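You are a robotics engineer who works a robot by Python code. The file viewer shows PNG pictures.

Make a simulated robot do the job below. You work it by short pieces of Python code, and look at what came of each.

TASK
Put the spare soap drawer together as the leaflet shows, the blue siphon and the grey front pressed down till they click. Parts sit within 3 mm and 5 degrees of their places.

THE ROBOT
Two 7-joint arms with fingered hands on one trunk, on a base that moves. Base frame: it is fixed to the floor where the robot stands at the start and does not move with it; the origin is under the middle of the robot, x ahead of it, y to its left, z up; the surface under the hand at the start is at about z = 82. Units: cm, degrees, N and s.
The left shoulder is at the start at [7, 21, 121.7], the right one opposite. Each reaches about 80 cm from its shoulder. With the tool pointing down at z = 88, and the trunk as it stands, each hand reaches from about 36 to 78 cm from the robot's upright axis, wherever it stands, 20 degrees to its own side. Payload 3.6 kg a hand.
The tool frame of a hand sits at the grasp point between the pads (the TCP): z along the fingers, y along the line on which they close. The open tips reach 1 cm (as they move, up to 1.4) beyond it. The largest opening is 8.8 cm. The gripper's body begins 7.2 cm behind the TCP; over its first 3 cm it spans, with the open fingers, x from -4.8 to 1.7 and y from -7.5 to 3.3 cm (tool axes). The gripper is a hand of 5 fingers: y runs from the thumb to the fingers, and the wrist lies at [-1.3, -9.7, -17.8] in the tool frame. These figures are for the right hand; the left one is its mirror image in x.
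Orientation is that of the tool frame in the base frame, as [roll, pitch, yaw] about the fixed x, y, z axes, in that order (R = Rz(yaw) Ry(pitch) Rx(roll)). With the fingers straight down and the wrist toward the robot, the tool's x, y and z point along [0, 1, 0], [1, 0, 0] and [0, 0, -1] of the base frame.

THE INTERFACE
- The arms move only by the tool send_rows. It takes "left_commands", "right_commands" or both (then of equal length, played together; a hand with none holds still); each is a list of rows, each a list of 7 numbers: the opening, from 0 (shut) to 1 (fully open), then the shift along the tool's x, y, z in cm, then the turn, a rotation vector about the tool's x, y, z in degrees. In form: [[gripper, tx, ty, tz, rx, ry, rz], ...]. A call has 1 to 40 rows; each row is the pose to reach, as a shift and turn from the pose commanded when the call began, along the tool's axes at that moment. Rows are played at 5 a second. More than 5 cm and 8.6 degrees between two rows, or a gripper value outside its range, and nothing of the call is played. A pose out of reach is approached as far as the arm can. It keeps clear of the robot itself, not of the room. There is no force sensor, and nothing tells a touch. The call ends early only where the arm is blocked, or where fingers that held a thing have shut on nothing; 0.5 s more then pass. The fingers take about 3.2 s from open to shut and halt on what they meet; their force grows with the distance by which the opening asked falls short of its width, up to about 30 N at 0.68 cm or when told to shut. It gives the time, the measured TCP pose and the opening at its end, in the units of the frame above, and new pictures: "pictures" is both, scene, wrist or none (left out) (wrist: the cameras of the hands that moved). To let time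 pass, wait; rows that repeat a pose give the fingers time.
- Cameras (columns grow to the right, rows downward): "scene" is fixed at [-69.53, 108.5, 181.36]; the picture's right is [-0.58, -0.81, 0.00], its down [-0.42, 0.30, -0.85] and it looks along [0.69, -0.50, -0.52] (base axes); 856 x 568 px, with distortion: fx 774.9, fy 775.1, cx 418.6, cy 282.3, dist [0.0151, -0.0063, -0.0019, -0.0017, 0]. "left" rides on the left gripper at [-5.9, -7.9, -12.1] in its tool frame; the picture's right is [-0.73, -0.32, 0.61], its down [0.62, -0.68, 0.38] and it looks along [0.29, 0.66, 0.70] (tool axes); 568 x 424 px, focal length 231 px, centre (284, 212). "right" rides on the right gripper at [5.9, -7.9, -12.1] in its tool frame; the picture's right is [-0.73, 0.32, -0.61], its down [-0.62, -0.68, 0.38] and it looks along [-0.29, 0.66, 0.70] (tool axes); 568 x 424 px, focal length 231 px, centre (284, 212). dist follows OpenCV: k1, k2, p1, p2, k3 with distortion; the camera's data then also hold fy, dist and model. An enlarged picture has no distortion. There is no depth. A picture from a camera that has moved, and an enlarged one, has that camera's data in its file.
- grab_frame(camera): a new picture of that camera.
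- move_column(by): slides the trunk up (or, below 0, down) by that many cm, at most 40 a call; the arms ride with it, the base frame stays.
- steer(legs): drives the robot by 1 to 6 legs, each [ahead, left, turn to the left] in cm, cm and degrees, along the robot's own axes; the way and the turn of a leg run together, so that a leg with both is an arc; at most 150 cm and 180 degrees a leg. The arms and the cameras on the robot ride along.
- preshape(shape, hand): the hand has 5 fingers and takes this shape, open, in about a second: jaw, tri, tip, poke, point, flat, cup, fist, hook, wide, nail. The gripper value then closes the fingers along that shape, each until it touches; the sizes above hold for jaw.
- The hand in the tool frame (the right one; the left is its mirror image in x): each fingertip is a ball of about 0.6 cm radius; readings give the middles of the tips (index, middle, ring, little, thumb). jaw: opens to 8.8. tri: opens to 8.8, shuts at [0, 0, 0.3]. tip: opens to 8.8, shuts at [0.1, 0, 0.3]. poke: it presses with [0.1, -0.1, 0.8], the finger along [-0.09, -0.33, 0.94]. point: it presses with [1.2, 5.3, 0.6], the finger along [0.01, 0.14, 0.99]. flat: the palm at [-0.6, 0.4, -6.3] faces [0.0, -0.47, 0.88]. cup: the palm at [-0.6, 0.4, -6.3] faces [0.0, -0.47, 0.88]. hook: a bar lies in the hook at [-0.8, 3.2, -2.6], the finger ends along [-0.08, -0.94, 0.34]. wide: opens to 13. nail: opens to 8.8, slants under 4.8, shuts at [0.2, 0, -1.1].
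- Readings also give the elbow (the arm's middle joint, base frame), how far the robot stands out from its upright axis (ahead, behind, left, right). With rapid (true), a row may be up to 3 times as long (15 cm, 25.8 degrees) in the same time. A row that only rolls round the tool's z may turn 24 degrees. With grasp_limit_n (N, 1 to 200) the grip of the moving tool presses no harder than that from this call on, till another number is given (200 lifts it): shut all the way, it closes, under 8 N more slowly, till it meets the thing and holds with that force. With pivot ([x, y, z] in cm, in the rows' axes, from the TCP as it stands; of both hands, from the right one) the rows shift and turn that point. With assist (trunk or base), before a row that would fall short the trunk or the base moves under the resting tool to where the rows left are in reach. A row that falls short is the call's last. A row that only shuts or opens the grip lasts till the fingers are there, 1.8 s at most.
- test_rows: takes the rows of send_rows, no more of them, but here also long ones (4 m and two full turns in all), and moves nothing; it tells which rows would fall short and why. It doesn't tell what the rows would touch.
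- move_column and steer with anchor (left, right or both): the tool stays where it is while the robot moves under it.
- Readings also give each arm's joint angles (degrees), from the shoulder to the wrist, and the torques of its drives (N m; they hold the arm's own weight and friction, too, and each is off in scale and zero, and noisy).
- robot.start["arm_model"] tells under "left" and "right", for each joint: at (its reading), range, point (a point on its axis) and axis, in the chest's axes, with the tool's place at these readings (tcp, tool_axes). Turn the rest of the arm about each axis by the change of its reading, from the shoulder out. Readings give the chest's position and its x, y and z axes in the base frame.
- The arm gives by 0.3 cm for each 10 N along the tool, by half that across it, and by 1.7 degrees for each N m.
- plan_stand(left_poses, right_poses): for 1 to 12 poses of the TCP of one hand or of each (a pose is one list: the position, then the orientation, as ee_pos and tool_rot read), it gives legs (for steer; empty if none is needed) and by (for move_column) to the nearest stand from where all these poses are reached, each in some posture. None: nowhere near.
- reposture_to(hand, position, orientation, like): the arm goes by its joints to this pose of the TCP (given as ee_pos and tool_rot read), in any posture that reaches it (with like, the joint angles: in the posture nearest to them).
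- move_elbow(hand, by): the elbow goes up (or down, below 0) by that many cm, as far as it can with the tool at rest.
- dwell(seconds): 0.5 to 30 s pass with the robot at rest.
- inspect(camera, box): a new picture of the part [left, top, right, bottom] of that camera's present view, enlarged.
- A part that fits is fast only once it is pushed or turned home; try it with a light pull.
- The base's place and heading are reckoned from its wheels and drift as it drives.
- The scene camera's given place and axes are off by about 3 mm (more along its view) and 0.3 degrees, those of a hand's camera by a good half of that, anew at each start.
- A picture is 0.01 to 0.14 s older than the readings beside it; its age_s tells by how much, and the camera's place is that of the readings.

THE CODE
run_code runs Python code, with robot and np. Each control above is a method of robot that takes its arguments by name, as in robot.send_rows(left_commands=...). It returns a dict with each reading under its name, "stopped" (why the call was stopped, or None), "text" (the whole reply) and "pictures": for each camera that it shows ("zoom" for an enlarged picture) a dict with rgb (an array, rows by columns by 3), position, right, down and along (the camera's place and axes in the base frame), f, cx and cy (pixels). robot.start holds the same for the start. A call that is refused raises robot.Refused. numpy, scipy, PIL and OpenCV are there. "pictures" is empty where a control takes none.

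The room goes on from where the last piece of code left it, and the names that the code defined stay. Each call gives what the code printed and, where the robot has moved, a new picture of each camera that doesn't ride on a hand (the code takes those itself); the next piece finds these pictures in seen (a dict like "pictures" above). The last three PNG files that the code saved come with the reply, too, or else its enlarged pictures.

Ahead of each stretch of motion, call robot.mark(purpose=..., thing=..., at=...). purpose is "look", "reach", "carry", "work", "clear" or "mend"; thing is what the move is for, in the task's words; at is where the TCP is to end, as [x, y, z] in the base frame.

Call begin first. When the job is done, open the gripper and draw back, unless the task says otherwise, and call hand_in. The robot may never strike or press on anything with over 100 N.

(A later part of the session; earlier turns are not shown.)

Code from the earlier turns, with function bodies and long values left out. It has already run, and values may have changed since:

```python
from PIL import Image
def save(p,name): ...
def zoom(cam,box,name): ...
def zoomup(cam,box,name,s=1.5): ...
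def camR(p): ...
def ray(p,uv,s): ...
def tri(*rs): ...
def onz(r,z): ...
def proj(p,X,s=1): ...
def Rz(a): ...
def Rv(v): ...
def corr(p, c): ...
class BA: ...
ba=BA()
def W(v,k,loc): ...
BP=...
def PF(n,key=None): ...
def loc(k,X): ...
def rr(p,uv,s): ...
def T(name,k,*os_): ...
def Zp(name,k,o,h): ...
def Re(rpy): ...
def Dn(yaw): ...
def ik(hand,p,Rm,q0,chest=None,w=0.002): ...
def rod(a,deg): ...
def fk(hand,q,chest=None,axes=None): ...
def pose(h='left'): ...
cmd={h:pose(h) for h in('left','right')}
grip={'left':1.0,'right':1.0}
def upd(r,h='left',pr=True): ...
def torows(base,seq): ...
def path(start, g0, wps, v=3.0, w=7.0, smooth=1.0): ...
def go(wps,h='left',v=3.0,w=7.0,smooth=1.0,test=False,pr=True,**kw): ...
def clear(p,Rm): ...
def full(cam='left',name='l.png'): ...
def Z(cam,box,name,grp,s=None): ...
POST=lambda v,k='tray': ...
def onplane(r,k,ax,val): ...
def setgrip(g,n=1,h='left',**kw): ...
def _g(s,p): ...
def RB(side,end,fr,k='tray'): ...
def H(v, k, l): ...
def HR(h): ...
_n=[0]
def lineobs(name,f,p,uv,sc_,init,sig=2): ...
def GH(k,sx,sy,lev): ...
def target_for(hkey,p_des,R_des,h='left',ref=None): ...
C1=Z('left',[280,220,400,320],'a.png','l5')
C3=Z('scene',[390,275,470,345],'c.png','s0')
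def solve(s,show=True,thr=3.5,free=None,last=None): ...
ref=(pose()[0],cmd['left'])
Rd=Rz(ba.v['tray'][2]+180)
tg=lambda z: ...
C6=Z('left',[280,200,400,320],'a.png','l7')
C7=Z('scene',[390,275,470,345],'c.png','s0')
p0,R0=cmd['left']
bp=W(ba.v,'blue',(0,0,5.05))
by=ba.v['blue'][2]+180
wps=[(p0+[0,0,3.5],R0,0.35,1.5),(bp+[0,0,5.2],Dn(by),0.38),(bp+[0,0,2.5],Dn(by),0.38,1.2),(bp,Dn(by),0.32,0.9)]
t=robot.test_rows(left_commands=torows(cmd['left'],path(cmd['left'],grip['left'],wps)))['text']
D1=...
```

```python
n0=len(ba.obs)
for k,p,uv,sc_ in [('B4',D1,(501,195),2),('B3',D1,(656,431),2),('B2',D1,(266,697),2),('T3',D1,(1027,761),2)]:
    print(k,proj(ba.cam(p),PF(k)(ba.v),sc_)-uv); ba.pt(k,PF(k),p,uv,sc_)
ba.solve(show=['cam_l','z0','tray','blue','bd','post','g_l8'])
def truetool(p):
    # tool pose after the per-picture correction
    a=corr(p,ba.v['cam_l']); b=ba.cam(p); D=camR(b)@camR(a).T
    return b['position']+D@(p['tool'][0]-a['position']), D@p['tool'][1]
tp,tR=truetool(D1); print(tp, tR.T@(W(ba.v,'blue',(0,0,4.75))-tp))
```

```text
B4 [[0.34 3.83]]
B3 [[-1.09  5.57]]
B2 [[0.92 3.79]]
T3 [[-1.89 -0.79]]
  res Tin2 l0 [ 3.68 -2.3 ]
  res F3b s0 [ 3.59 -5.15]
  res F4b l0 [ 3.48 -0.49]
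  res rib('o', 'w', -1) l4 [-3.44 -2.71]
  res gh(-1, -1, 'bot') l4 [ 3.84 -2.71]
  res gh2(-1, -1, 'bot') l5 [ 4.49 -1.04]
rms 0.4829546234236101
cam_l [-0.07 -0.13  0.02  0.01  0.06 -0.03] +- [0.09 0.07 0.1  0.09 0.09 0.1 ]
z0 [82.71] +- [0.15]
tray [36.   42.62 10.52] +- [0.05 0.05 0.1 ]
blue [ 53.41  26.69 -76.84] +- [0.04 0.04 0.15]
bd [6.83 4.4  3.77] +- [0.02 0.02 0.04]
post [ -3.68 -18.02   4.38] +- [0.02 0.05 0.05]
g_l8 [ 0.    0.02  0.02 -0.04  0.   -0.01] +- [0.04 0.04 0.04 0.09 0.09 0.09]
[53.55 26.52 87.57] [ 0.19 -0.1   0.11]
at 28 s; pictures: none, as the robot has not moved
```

```python
p0,R0=cmd['left']; p1=p0+R0@np.array([0.17,-0.03,-0.05])
r=upd(robot.send_rows(left_commands=torows(cmd['left'],[(p1,R0,0.25),(p1,R0,0),(p1,R0,0)]),grasp_limit_n=22)); cmd['left']=(p1,R0); grip['left']=0
D3=Z('left',[240,170,440,350],'a.png','l9')
D4=Z('scene',[365,265,455,345],'b.png','s0')
```

```text
t 30.1 stop None | pos [53.36, 26.67, 87.93] rot [179.8, 0.1, 103.1] w 0.67 
 q [72.3, 58.5, -97.7, 107.8, 34.2, -60.7, 82.4] tq [11.04, 2.98, 5.7, 1.17, -0.37, -0.03, 0.03] chest [0.41, 0.17, 121.78] 
 tips [[-0.82, 0.95, 0.29], [0.89, 1.06, 0.26], [2.11, -0.61, -5.1], [2.99, -0.62, -5.71], [0.0, -0.92, 0.18]]
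at 30 s; pictures: scene, a.png, b.png
```

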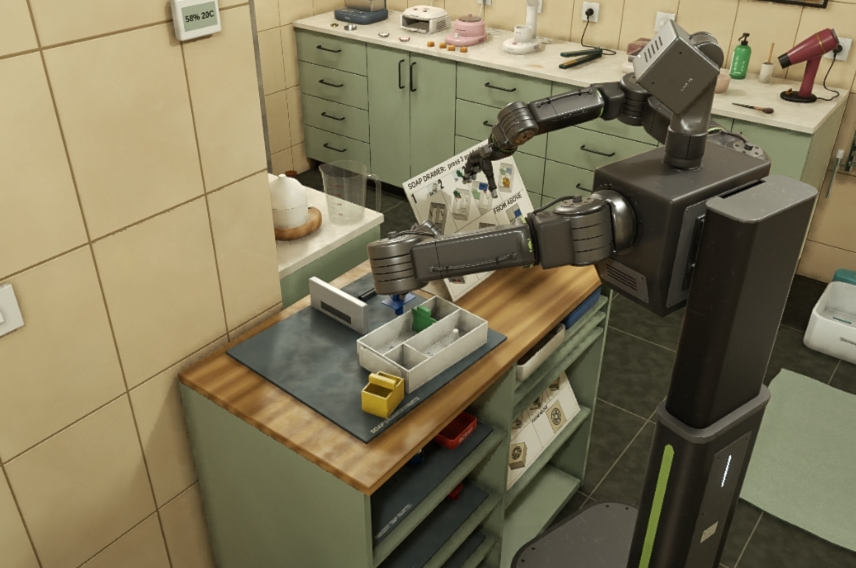

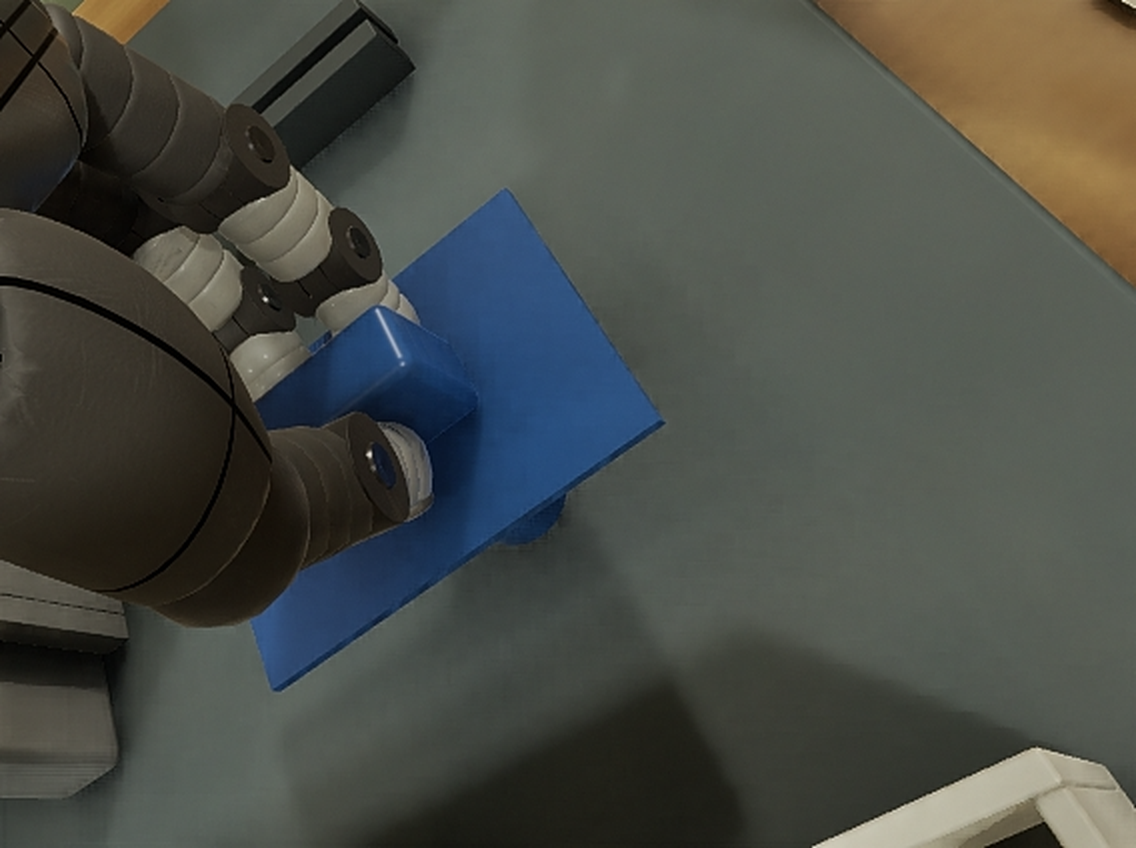

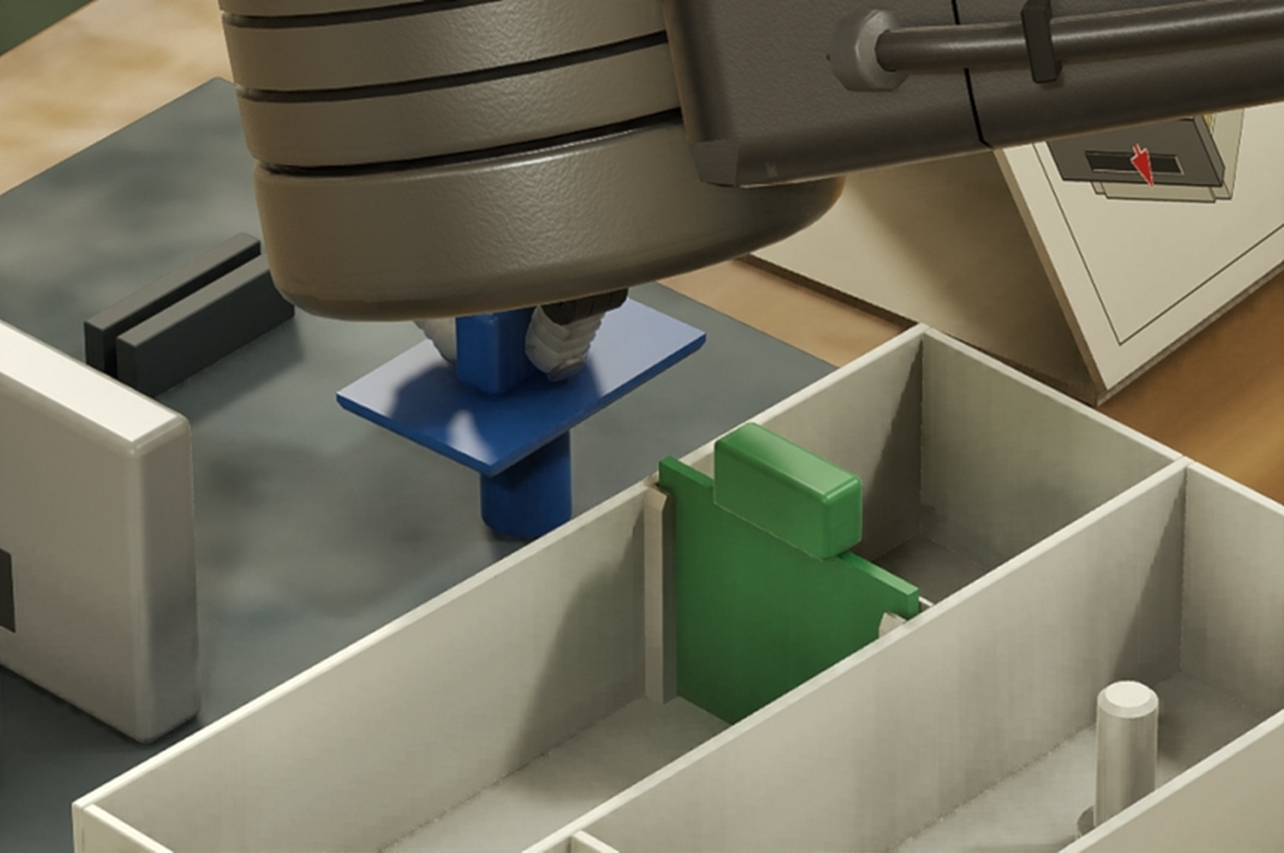

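```python
GS=np.array([.1,.1,.1,.12,.12,.12])
for k in ba.prior:
    if k.startswith('g_'): ba.prior[k]=(np.zeros(6),GS)
p0,R0=cmd['left']; ty=ba.v['tray'][2]
pp=W(ba.v,'tray',(-3.68,-18.02,0))
robot.mark(purpose='carry',thing='blue siphon',at=list(map(float,pp+[0,0,6.2])))
wps=[(p0+[0,0,9.3],R0,0,2.0),(pp+[0,0,14.0],Dn(ty),0),(pp+[0,0,11.3],Dn(ty),0,1.2)]
t=robot.test_rows(left_commands=torows(cmd['left'],path(cmd['left'],grip['left'],wps)))['text']; print(t)
if 'would fall short' not in t:
    r=go(wps)
    E1=Z('left',[260,180,420,340],'a.png','l10')
    E2=Z('scene',[415,278,495,358],'b.png','s0')
    pl10=full()
```

```text
every row is in reach
left fingertips at the last pose, as now bent (base frame): [[35.2, 23.0, 93.6], [36.9, 23.3, 93.6], [37.7, 25.1, 99.1], [38.6, 25.3, 99.6], [35.6, 25.0, 93.7]]
t 35.2 stop None | pos [35.81, 24.06, 93.92] rot [180.0, -0.1, 10.7] w 0.67 
 q [76.0, 83.9, -95.7, 126.5, 104.7, -47.0, -49.1] tq [6.4, 2.84, 5.21, 1.28, 0.2, 0.26, 0.08] chest [0.33, 0.21, 121.77] 
 tips [[-0.82, 0.64, 0.2], [0.68, 0.86, 0.38], [2.13, -0.41, -5.51], [3.05, -0.5, -5.9], [0.14, -0.96, 0.25]]
at 35 s; pictures: scene, a.png, b.png, l.png
```

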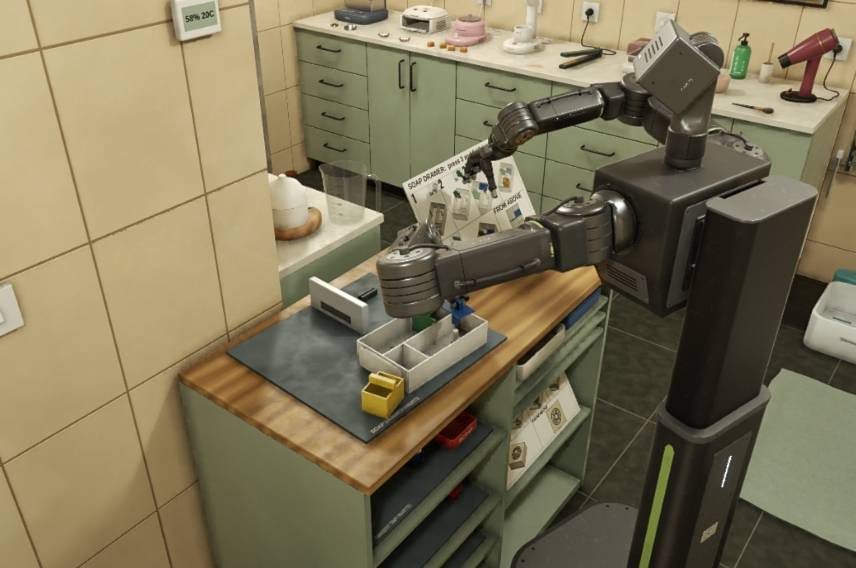

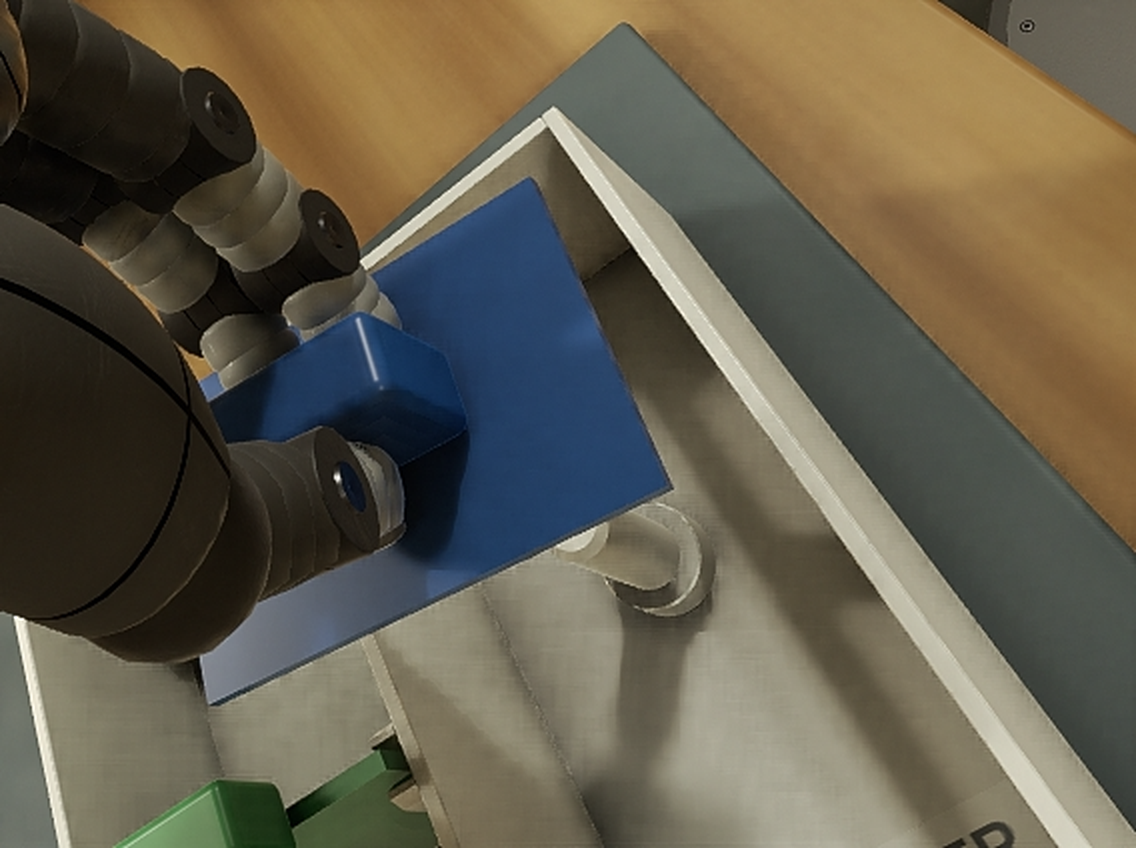

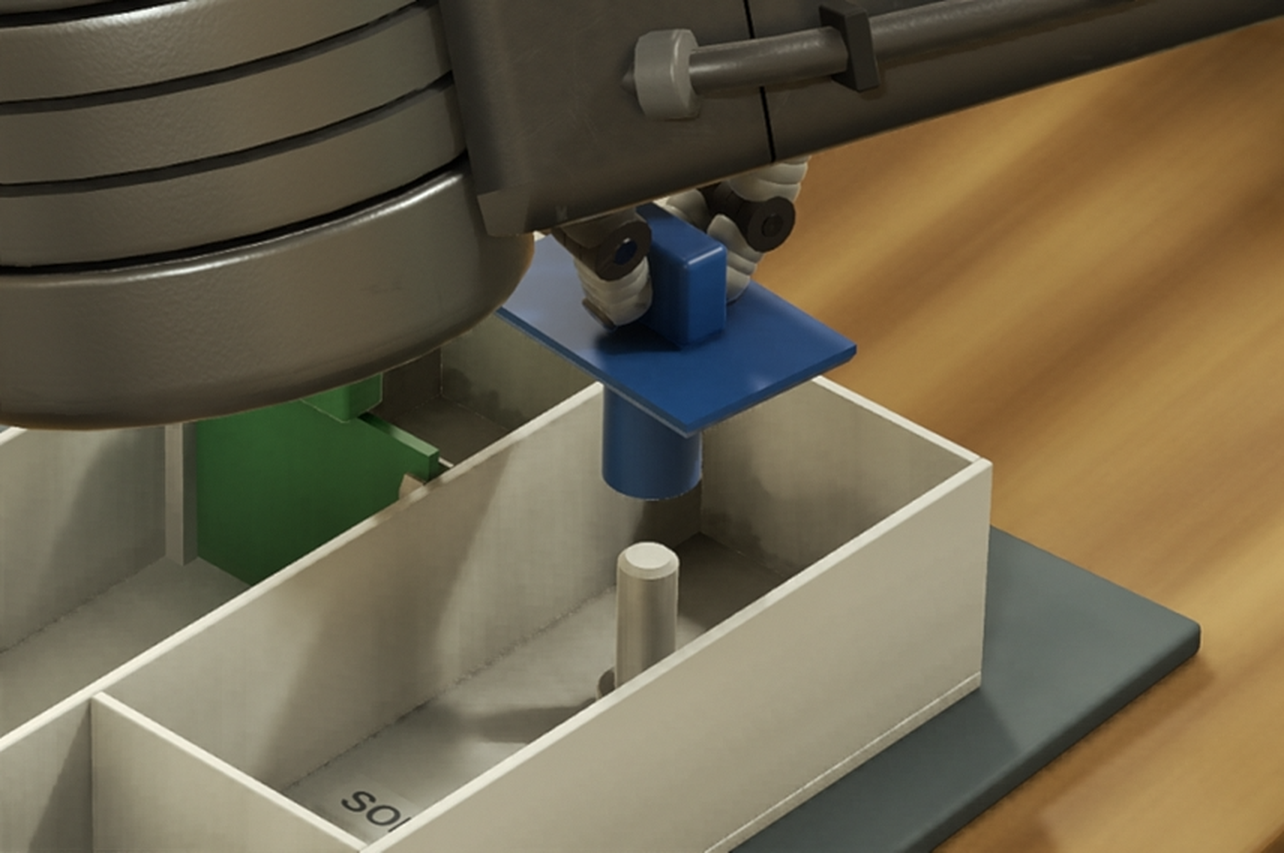

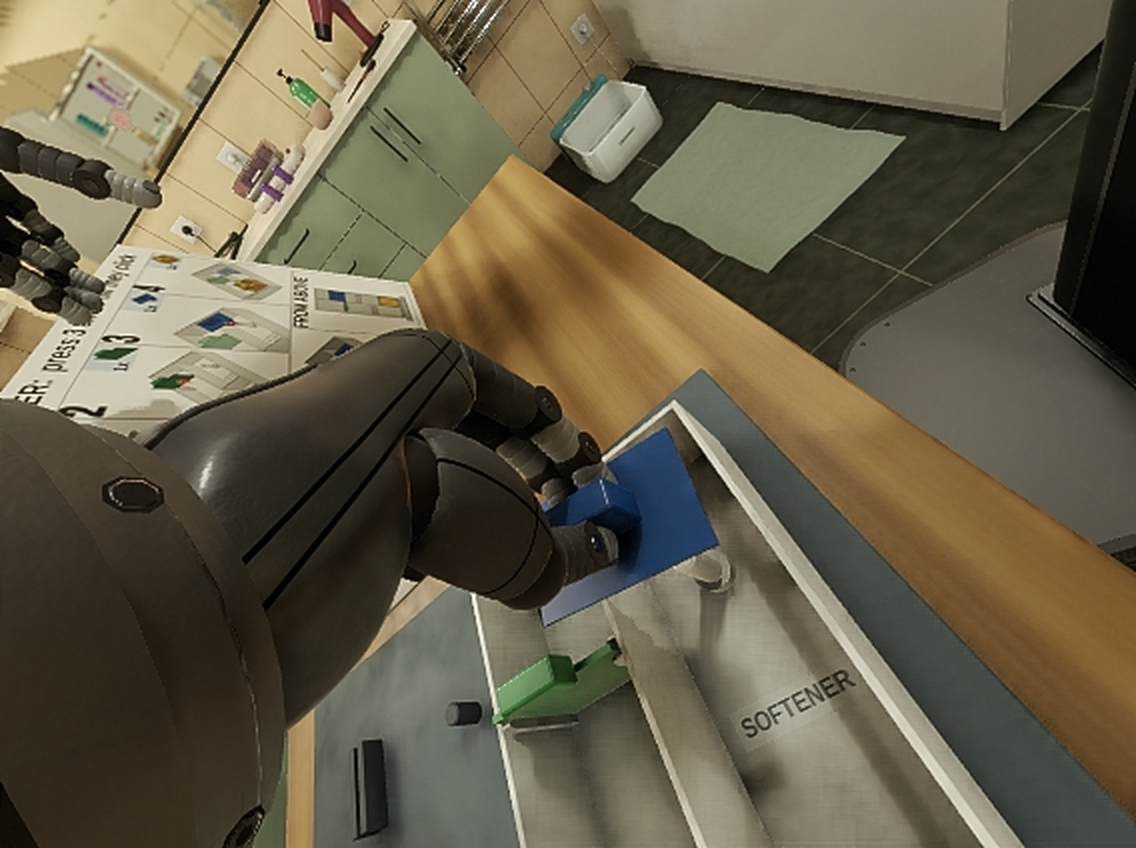

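```python
E3=Z('left',[290,290,520,424],'a.png','l10')
def BH(k,n): return lambda v:H(v,k,BP[n](v['bd']))
ba.add('bh',list(pp+[0,0,6.3])+[185,0,0])
for n,p,uv,sc_ in [('B4',E1,(529,176),2),('B3',E1,(669,484),2),('B2',E1,(209,705),2),('B3',E2,(688,428),1.5),('B4',E2,(857,345),1.5)]: ba.pt('bh'+n,BH('bh',n),p,uv,sc_)
ba.pt('tube',lambda v:H(v,'bh',(0,0,0)),E2,(652.5,472),1.5)
lineobs('b edge',lambda v,u:H(v,'bh',(u,-v['bd'][1]/2,v['bd'][2])),E2,(499,310),1.5,-2.5)
for k,p,uv,sc_ in [('T4',E1,(553,106),2),('T4b',E1,(672,214),2),('T4',E2,(992,462),1.5),('T4b',E2,(981,686),1.5),('Tin',E2,(91,698),1.5)]:
    print(k,proj(ba.cam(p),PF(k)(ba.v),sc_)-uv);ba.pt(k,PF(k),p,uv,sc_)
ba.pt('post',POST,E2,(647,555),1.5)
ba.pt('rib',RB('c','in',-1),E1,(372,741),2,3);ba.pt('rib',RB('c','in',1),E1,(392,795),2,3)
lineobs('wall in',lambda v,u:W(v,'tray',(-v['td'][0]/2+v['td'][4],u,v['td'][2])),E1,(1058,847),2,-10)
lineobs('wall out2',lambda v,u:W(v,'tray',(v['td'][0]/2,u,v['td'][2])),E1,(58,847),2,-16)
ba.solve(show=['cam_l','z0','tray','bd','post','bh','g_l10'])
for z in (0,3.8): print(z,loc('tray',H(ba.v,'bh',(0,0,z))))
from PIL import ImageDraw
def overlay(p,polys,name,s=None):
    s=s or (1.5 if p['cam']=='s' else 2)
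    im=Image.fromarray(p['rgb']); im=im.resize((int(im.width*s),int(im.height*s)),Image.LANCZOS); d=ImageDraw.Draw(im); c=ba.cam(p)
    for P in polys: d.line([tuple(x) for x in proj(c,np.array(P),s)],fill=(255,0,0),width=1)
    im.save(name)
circ=lambda f,c,r:[f((c[0]+r*np.cos(a),c[1]+r*np.sin(a),c[2])) for a in np.linspace(0,2*np.pi,33)]
rect=lambda f,x0,x1,y0,y1,z:[f(q) for q in [(x0,y0,z),(x1,y0,z),(x1,y1,z),(x0,y1,z),(x0,y0,z)]]
ft=lambda l:W(ba.v,'tray',l); fb=lambda l:H(ba.v,'bh',l); d=ba.v['td']; b=ba.v['bd']
polys=[circ(ft,ba.v['post'],.45),circ(fb,(0,0,0),.97),rect(ft,-d[0]/2,d[0]/2,-d[1],0,d[2]),rect(fb,-b[0]/2,b[0]/2,-b[1]/2,b[1]/2,b[2])]
overlay(E1,polys,'b.png');overlay(E2,polys,'c.png')
```

```text
T4 [[5.1  5.19]]
T4b [[0.6 4.4]]
T4 [[-0.45  0.42]]
T4b [[-1.41 -1.94]]
Tin [[-0.01  0.25]]
  res Tin2 l0 [ 3.42 -1.85]
  res F3b s0 [ 3.52 -4.9 ]
  res F4b l0 [ 3.62 -0.44]
  res rib('o', 'w', -1) l4 [-3.22 -2.86]
  res gh(-1, -1, 'bot') l4 [ 4.16 -2.65]
  res gh2(-1, -1, 'bot') l5 [ 4.49 -1.03]
  res bhB3 s0 [-3.94  0.28]
rms 0.4935131824429399
cam_l [-0.06 -0.12  0.02  0.01  0.03 -0.05] +- [0.1  0.08 0.11 0.1  0.1  0.1 ]
z0 [82.75] +- [0.16]
tray [35.99 42.61 10.53] +- [0.06 0.07 0.11]
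bd [6.83 4.4  3.77] +- [0.02 0.02 0.03]
post [ -3.68 -17.99   4.4 ] +- [0.02 0.05 0.04]
bh [ 35.81  24.07  88.99 182.86   0.71  -0.44] +- [0.08 0.08 0.16 0.3  0.55 0.48]
g_l10 [ 0.08  0.03  0.09 -0.06  0.   -0.05] +- [0.07 0.06 0.07 0.11 0.1  0.1 ]
0 [ -3.57 -18.19   6.24]
3.8 [ -3.53 -18.15  10.04]
at 35 s; pictures: a.png, b.png, c.png
```

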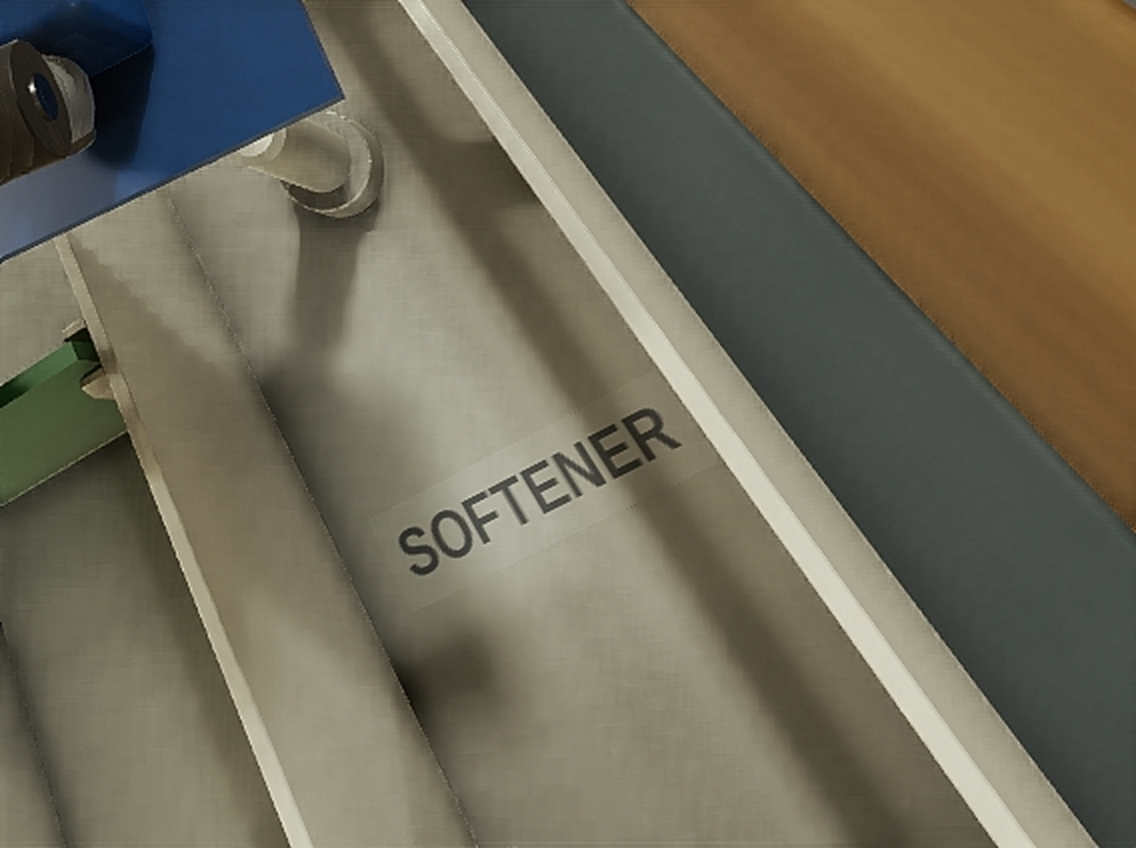

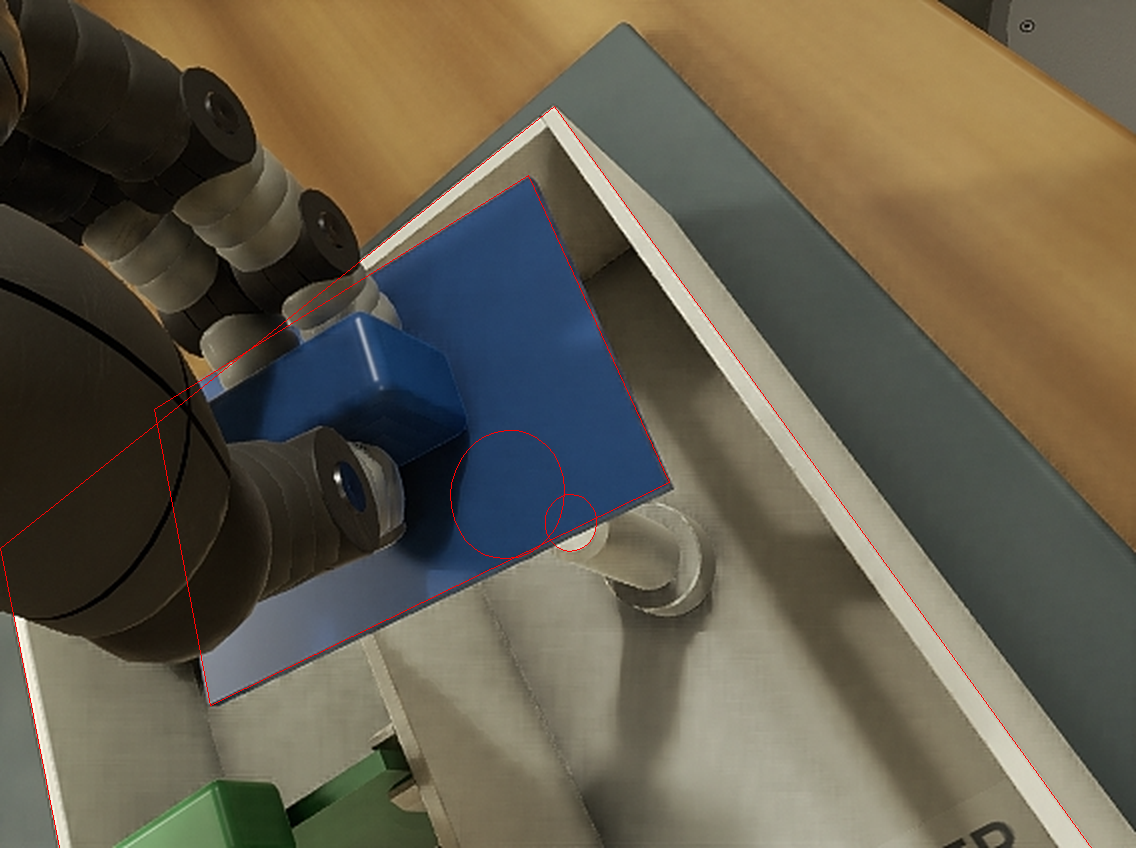

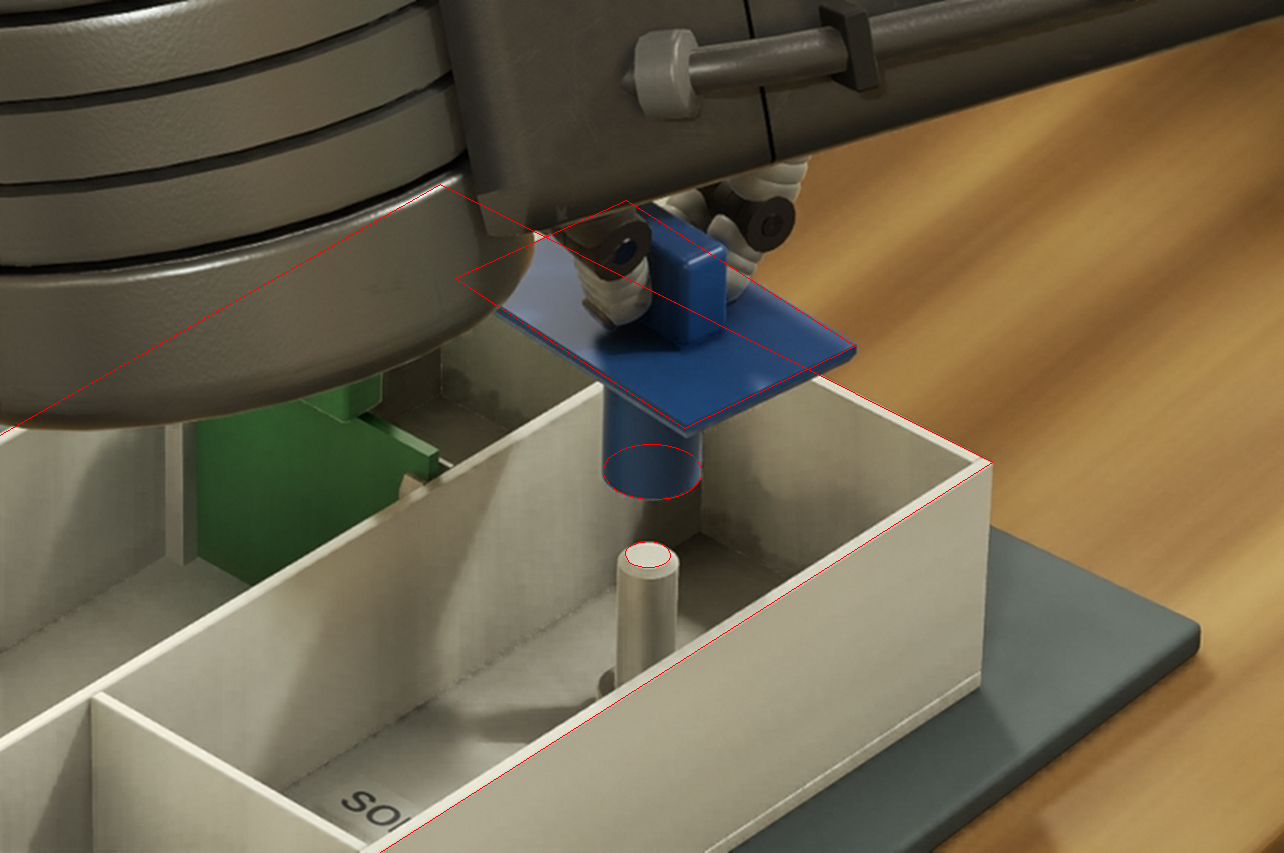

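```python
Rd=Rz(ba.v['tray'][2]+180); ref=(truetool(E1)[0],cmd['left'])
px,py=ba.v['post'][:2]
tg=lambda z:target_for('bh',W(ba.v,'tray',(px,py,z)),Rd,ref=ref)
r=go([(*tg(4.75),0)],v=1,w=2.5)
E4=Z('left',[260,180,420,340],'a.png','l11')
E5=Z('scene',[415,278,495,358],'b.png','s0')
```

```text
t 37.2 stop None | pos [35.59, 24.28, 92.41] rot [-179.5, -0.4, 18.1] w 0.67 
 q [73.8, 85.0, -97.3, 128.4, 96.2, -41.2, -38.8] tq [6.68, 2.85, 5.1, 1.19, 0.18, 0.29, 0.02] chest [0.33, 0.21, 121.77] 
 tips [[-0.15, 0.98, 0.25], [0.95, 0.8, 0.25], [2.13, -0.41, -5.51], [3.05, -0.5, -5.9], [0.09, -1.02, 0.25]]
at 37 s; pictures: scene, a.png, b.png
```

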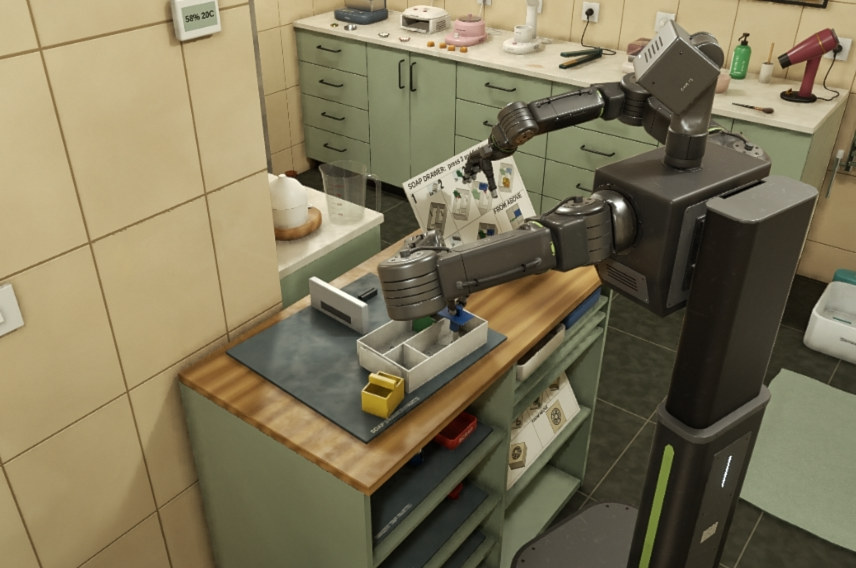

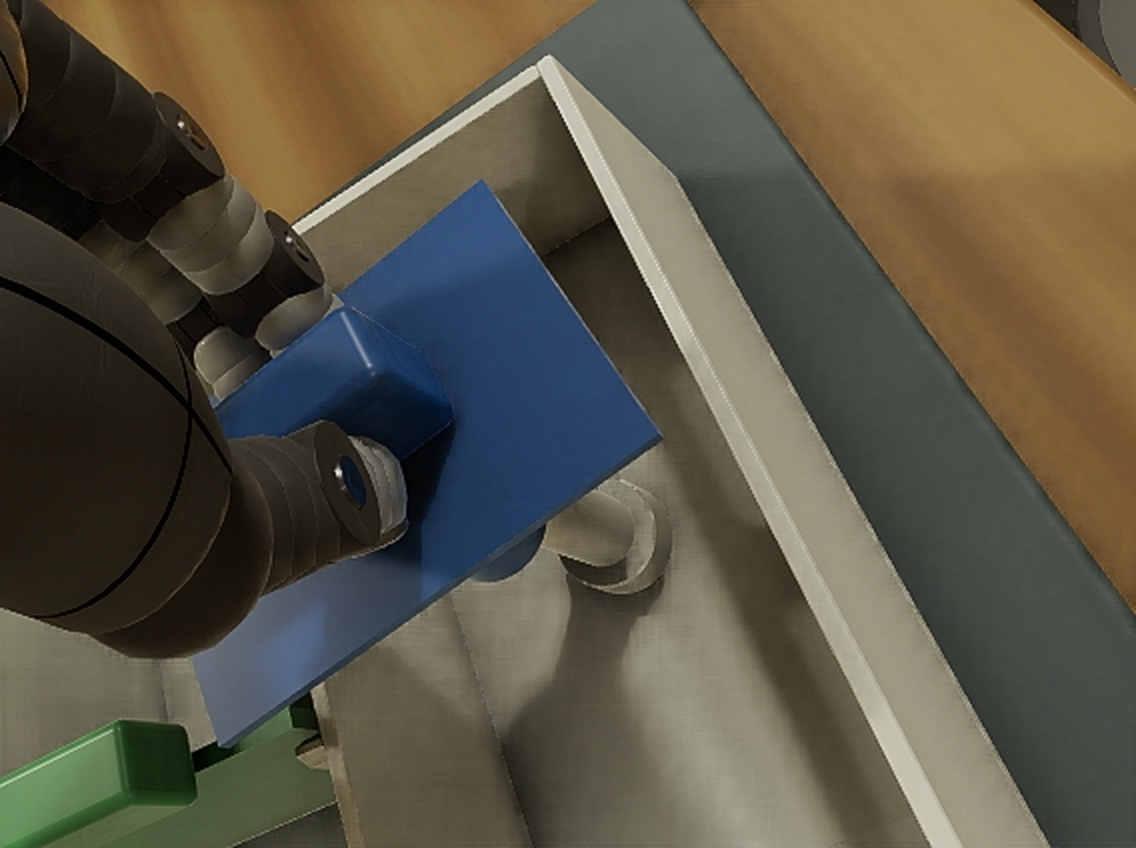

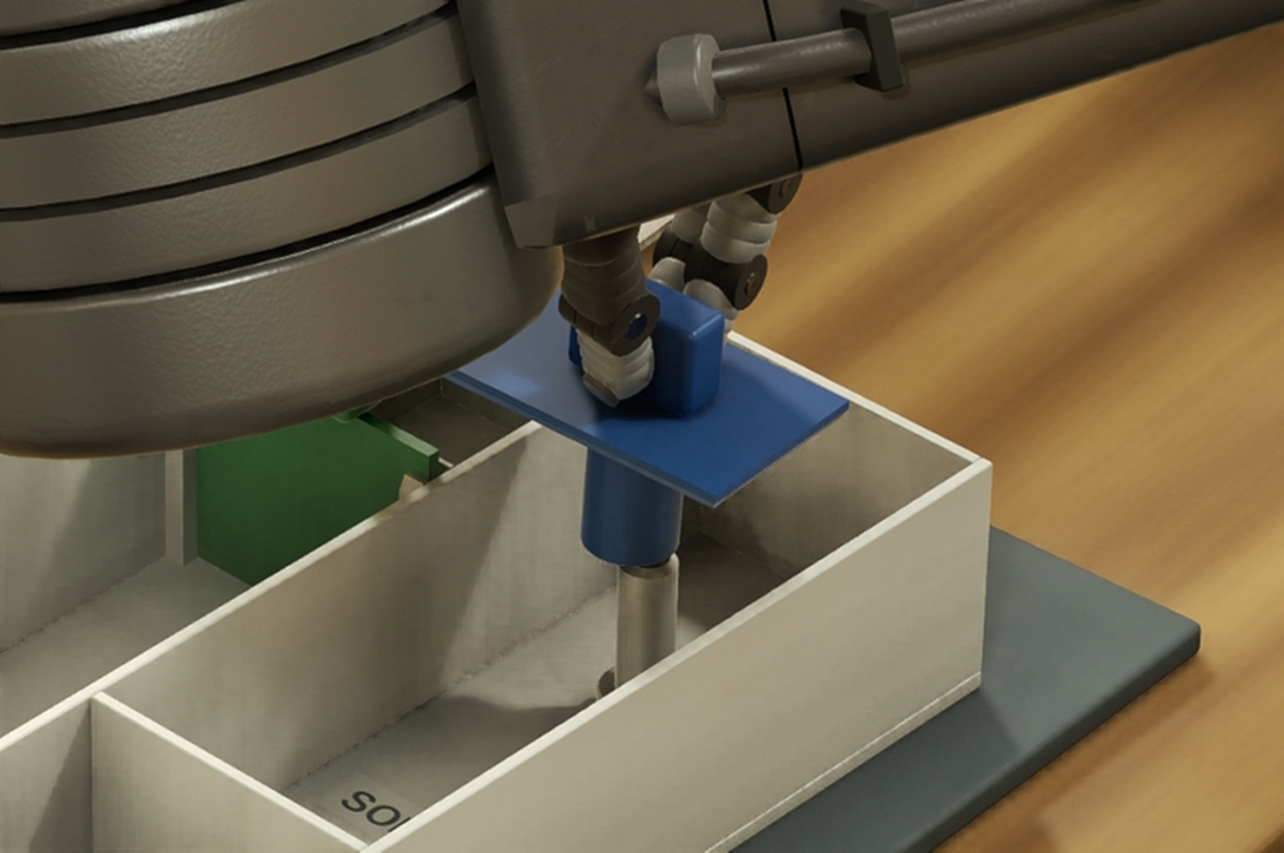

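```python
E6=Z('left',[260,180,420,340],'a.png','l11')
print(np.abs(E6['rgb'].astype(int)-E4['rgb']).mean())
r=setgrip(0,2,grasp_limit_n=12)
E7=Z('left',[260,180,420,340],'b.png','l12')
E8=Z('scene',[415,278,495,358],'c.png','s0')
```

```text
6.7490505137744705
t 38.2 stop None | pos [35.59, 24.28, 92.41] rot [-179.5, -0.4, 18.1] w 0.74 
 q [73.8, 85.0, -97.3, 128.4, 96.2, -41.2, -38.8] tq [6.5, 2.7, 5.16, 1.24, 0.17, 0.29, 0.06] chest [0.33, 0.21, 121.77] 
 tips [[-0.61, 0.88, 0.32], [0.8, 0.86, 0.29], [2.13, -0.41, -5.51], [3.05, -0.5, -5.9], [0.09, -1.02, 0.25]]
at 38 s; pictures: scene, a.png, b.png, c.png
```

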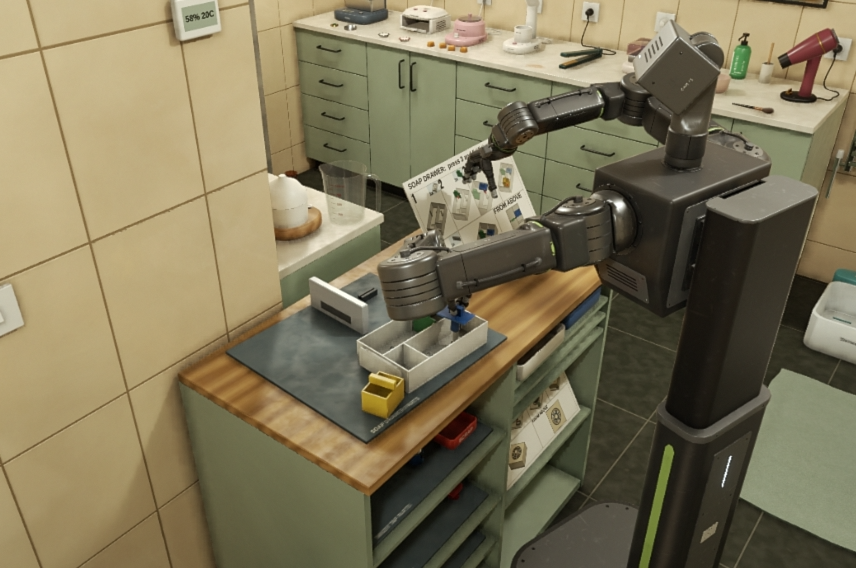

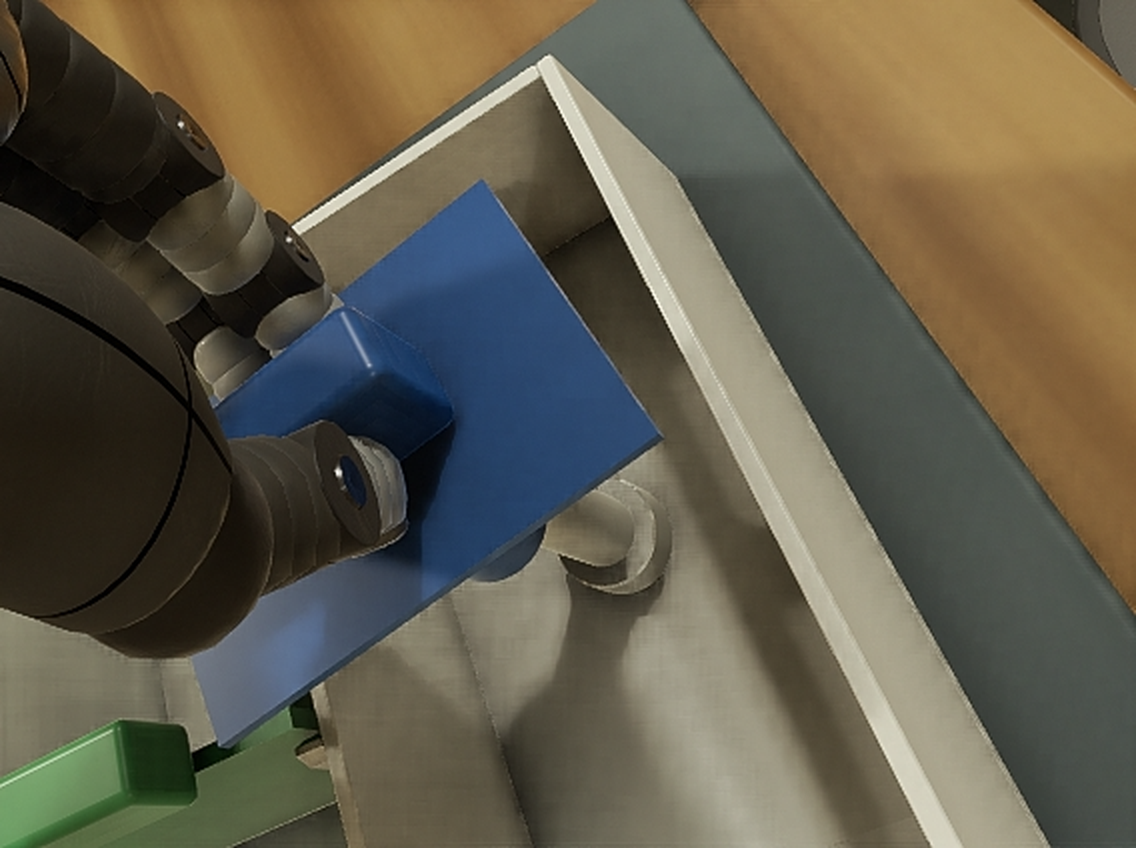

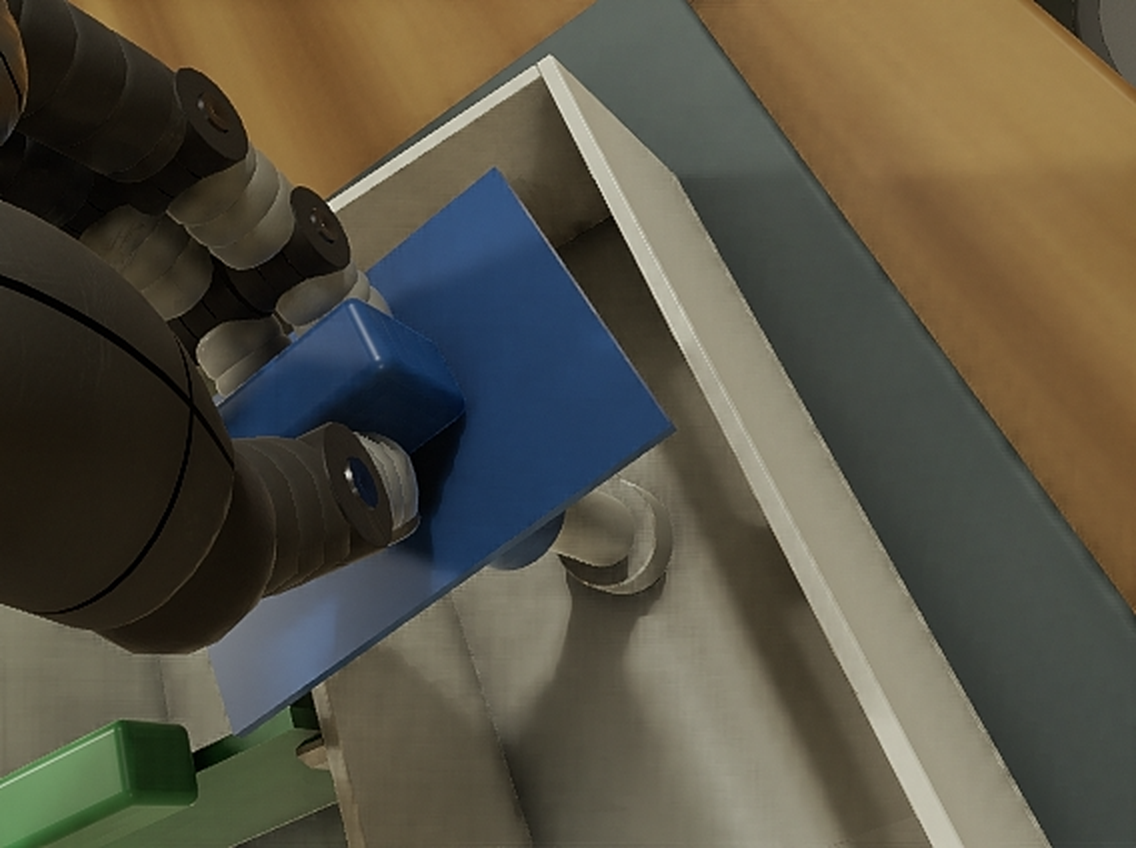

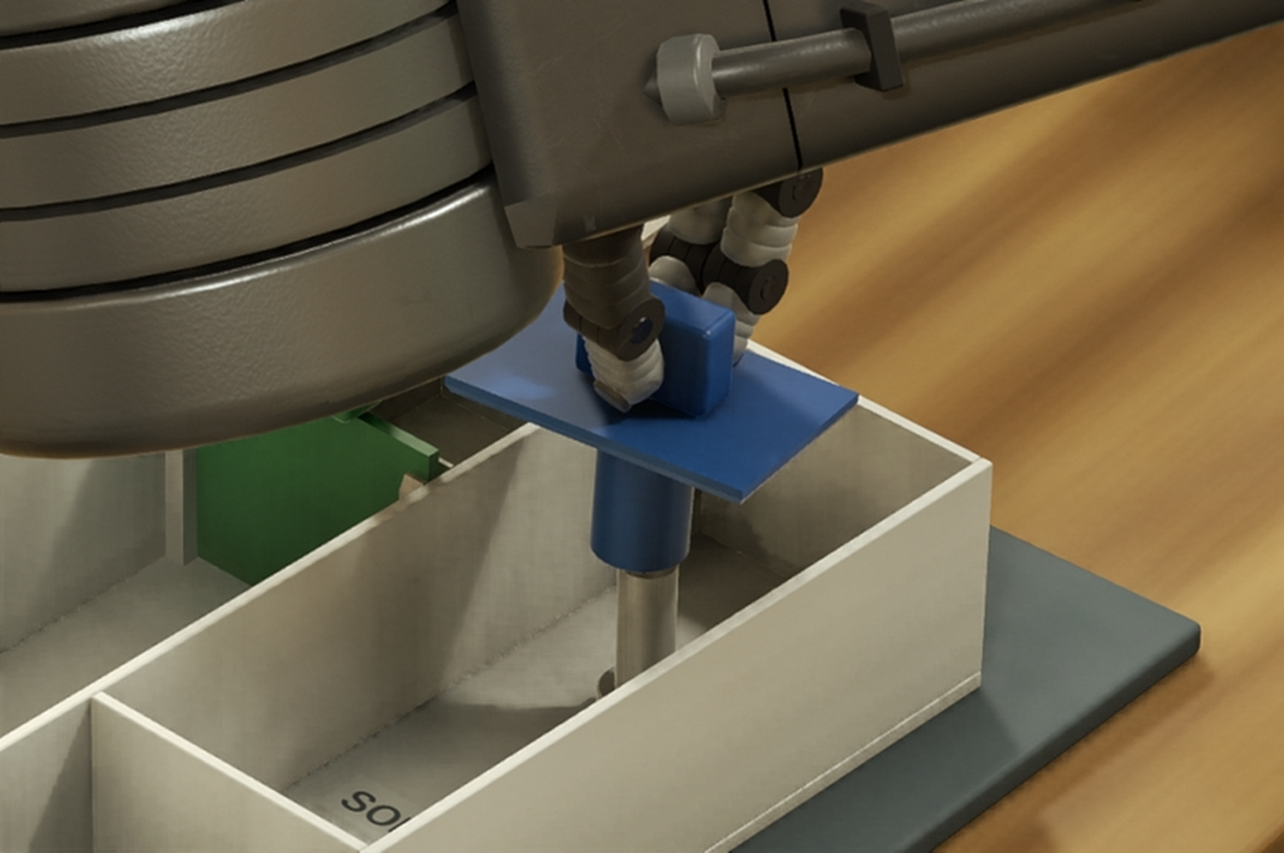

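```python
n0=len(ba.obs); ba.ufix=_n[0]
ba.add('bh2',list(pp+[0,0,4.75])+[198,0,0])
for n,p,uv,sc_ in [('B4',E7,(495,167),2),('B3',E7,(672,425),2),('B2',E7,(235,735),2),('B3',E8,(741,495),1.5),('B4',E8,(858,393),1.5),('B2',E8,(445,379),1.5)]: ba.pt('bh'+n,BH('bh2',n),p,uv,sc_)
ba.pt('tube',lambda v:H(v,'bh2',(0,0,0)),E8,(640,545),1.5)
for k,p,uv,sc_ in [('T4',E7,(548,54),2),('T4b',E7,(678,178),2)]: ba.pt(k,PF(k),p,uv,sc_)
ba.pt('rib',RB('c','in',1),E7,(296,752),2,3)
lineobs('wall in',lambda v,u:W(v,'tray',(-v['td'][0]/2+v['td'][4],u,v['td'][2])),E7,(933,847),2,-10)
ba.solve(show=['bh2','g_l12'],free=['bh2','g_l12'],last=n0)
for z in (0,3.8): print(z,loc('tray',H(ba.v,'bh2',(0,0,z))))
upd(robot.dwell(seconds=0.5))
E9=Z('left',[260,180,420,340],'b.png','l12')
E10=Z('scene',[415,278,495,358],'c.png','s0')
```

```text
res T4 l12 [3.7  0.39]
rms 0.6560897951865378
bh2 [ 35.76  24.34  87.37 199.67  -1.37   1.12] +- [0.05 0.05 0.04 0.28 0.51 0.42]
g_l12 [-0.06  0.07  0.01  0.01 -0.04  0.  ] +- [0.04 0.04 0.05 0.1  0.11 0.1 ]
0 [ -3.56 -17.91   4.62]
3.8 [ -3.62 -18.02   8.42]
t 38.7 stop None | pos [35.59, 24.28, 92.41] rot [-179.5, -0.4, 18.1] w 0.8 
 q [73.8, 85.0, -97.3, 128.4, 96.2, -41.2, -38.8] tq [6.63, 2.84, 5.13, 1.24, 0.18, 0.28, 0.04] chest [0.33, 0.21, 121.77] 
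 tips [[-0.63, 0.95, 0.35], [0.57, 0.84, 0.23], [2.13, -0.41, -5.51], [3.05, -0.5, -5.9], [0.09, -1.02, 0.25]]
at 39 s; pictures: scene, b.png, c.png
```

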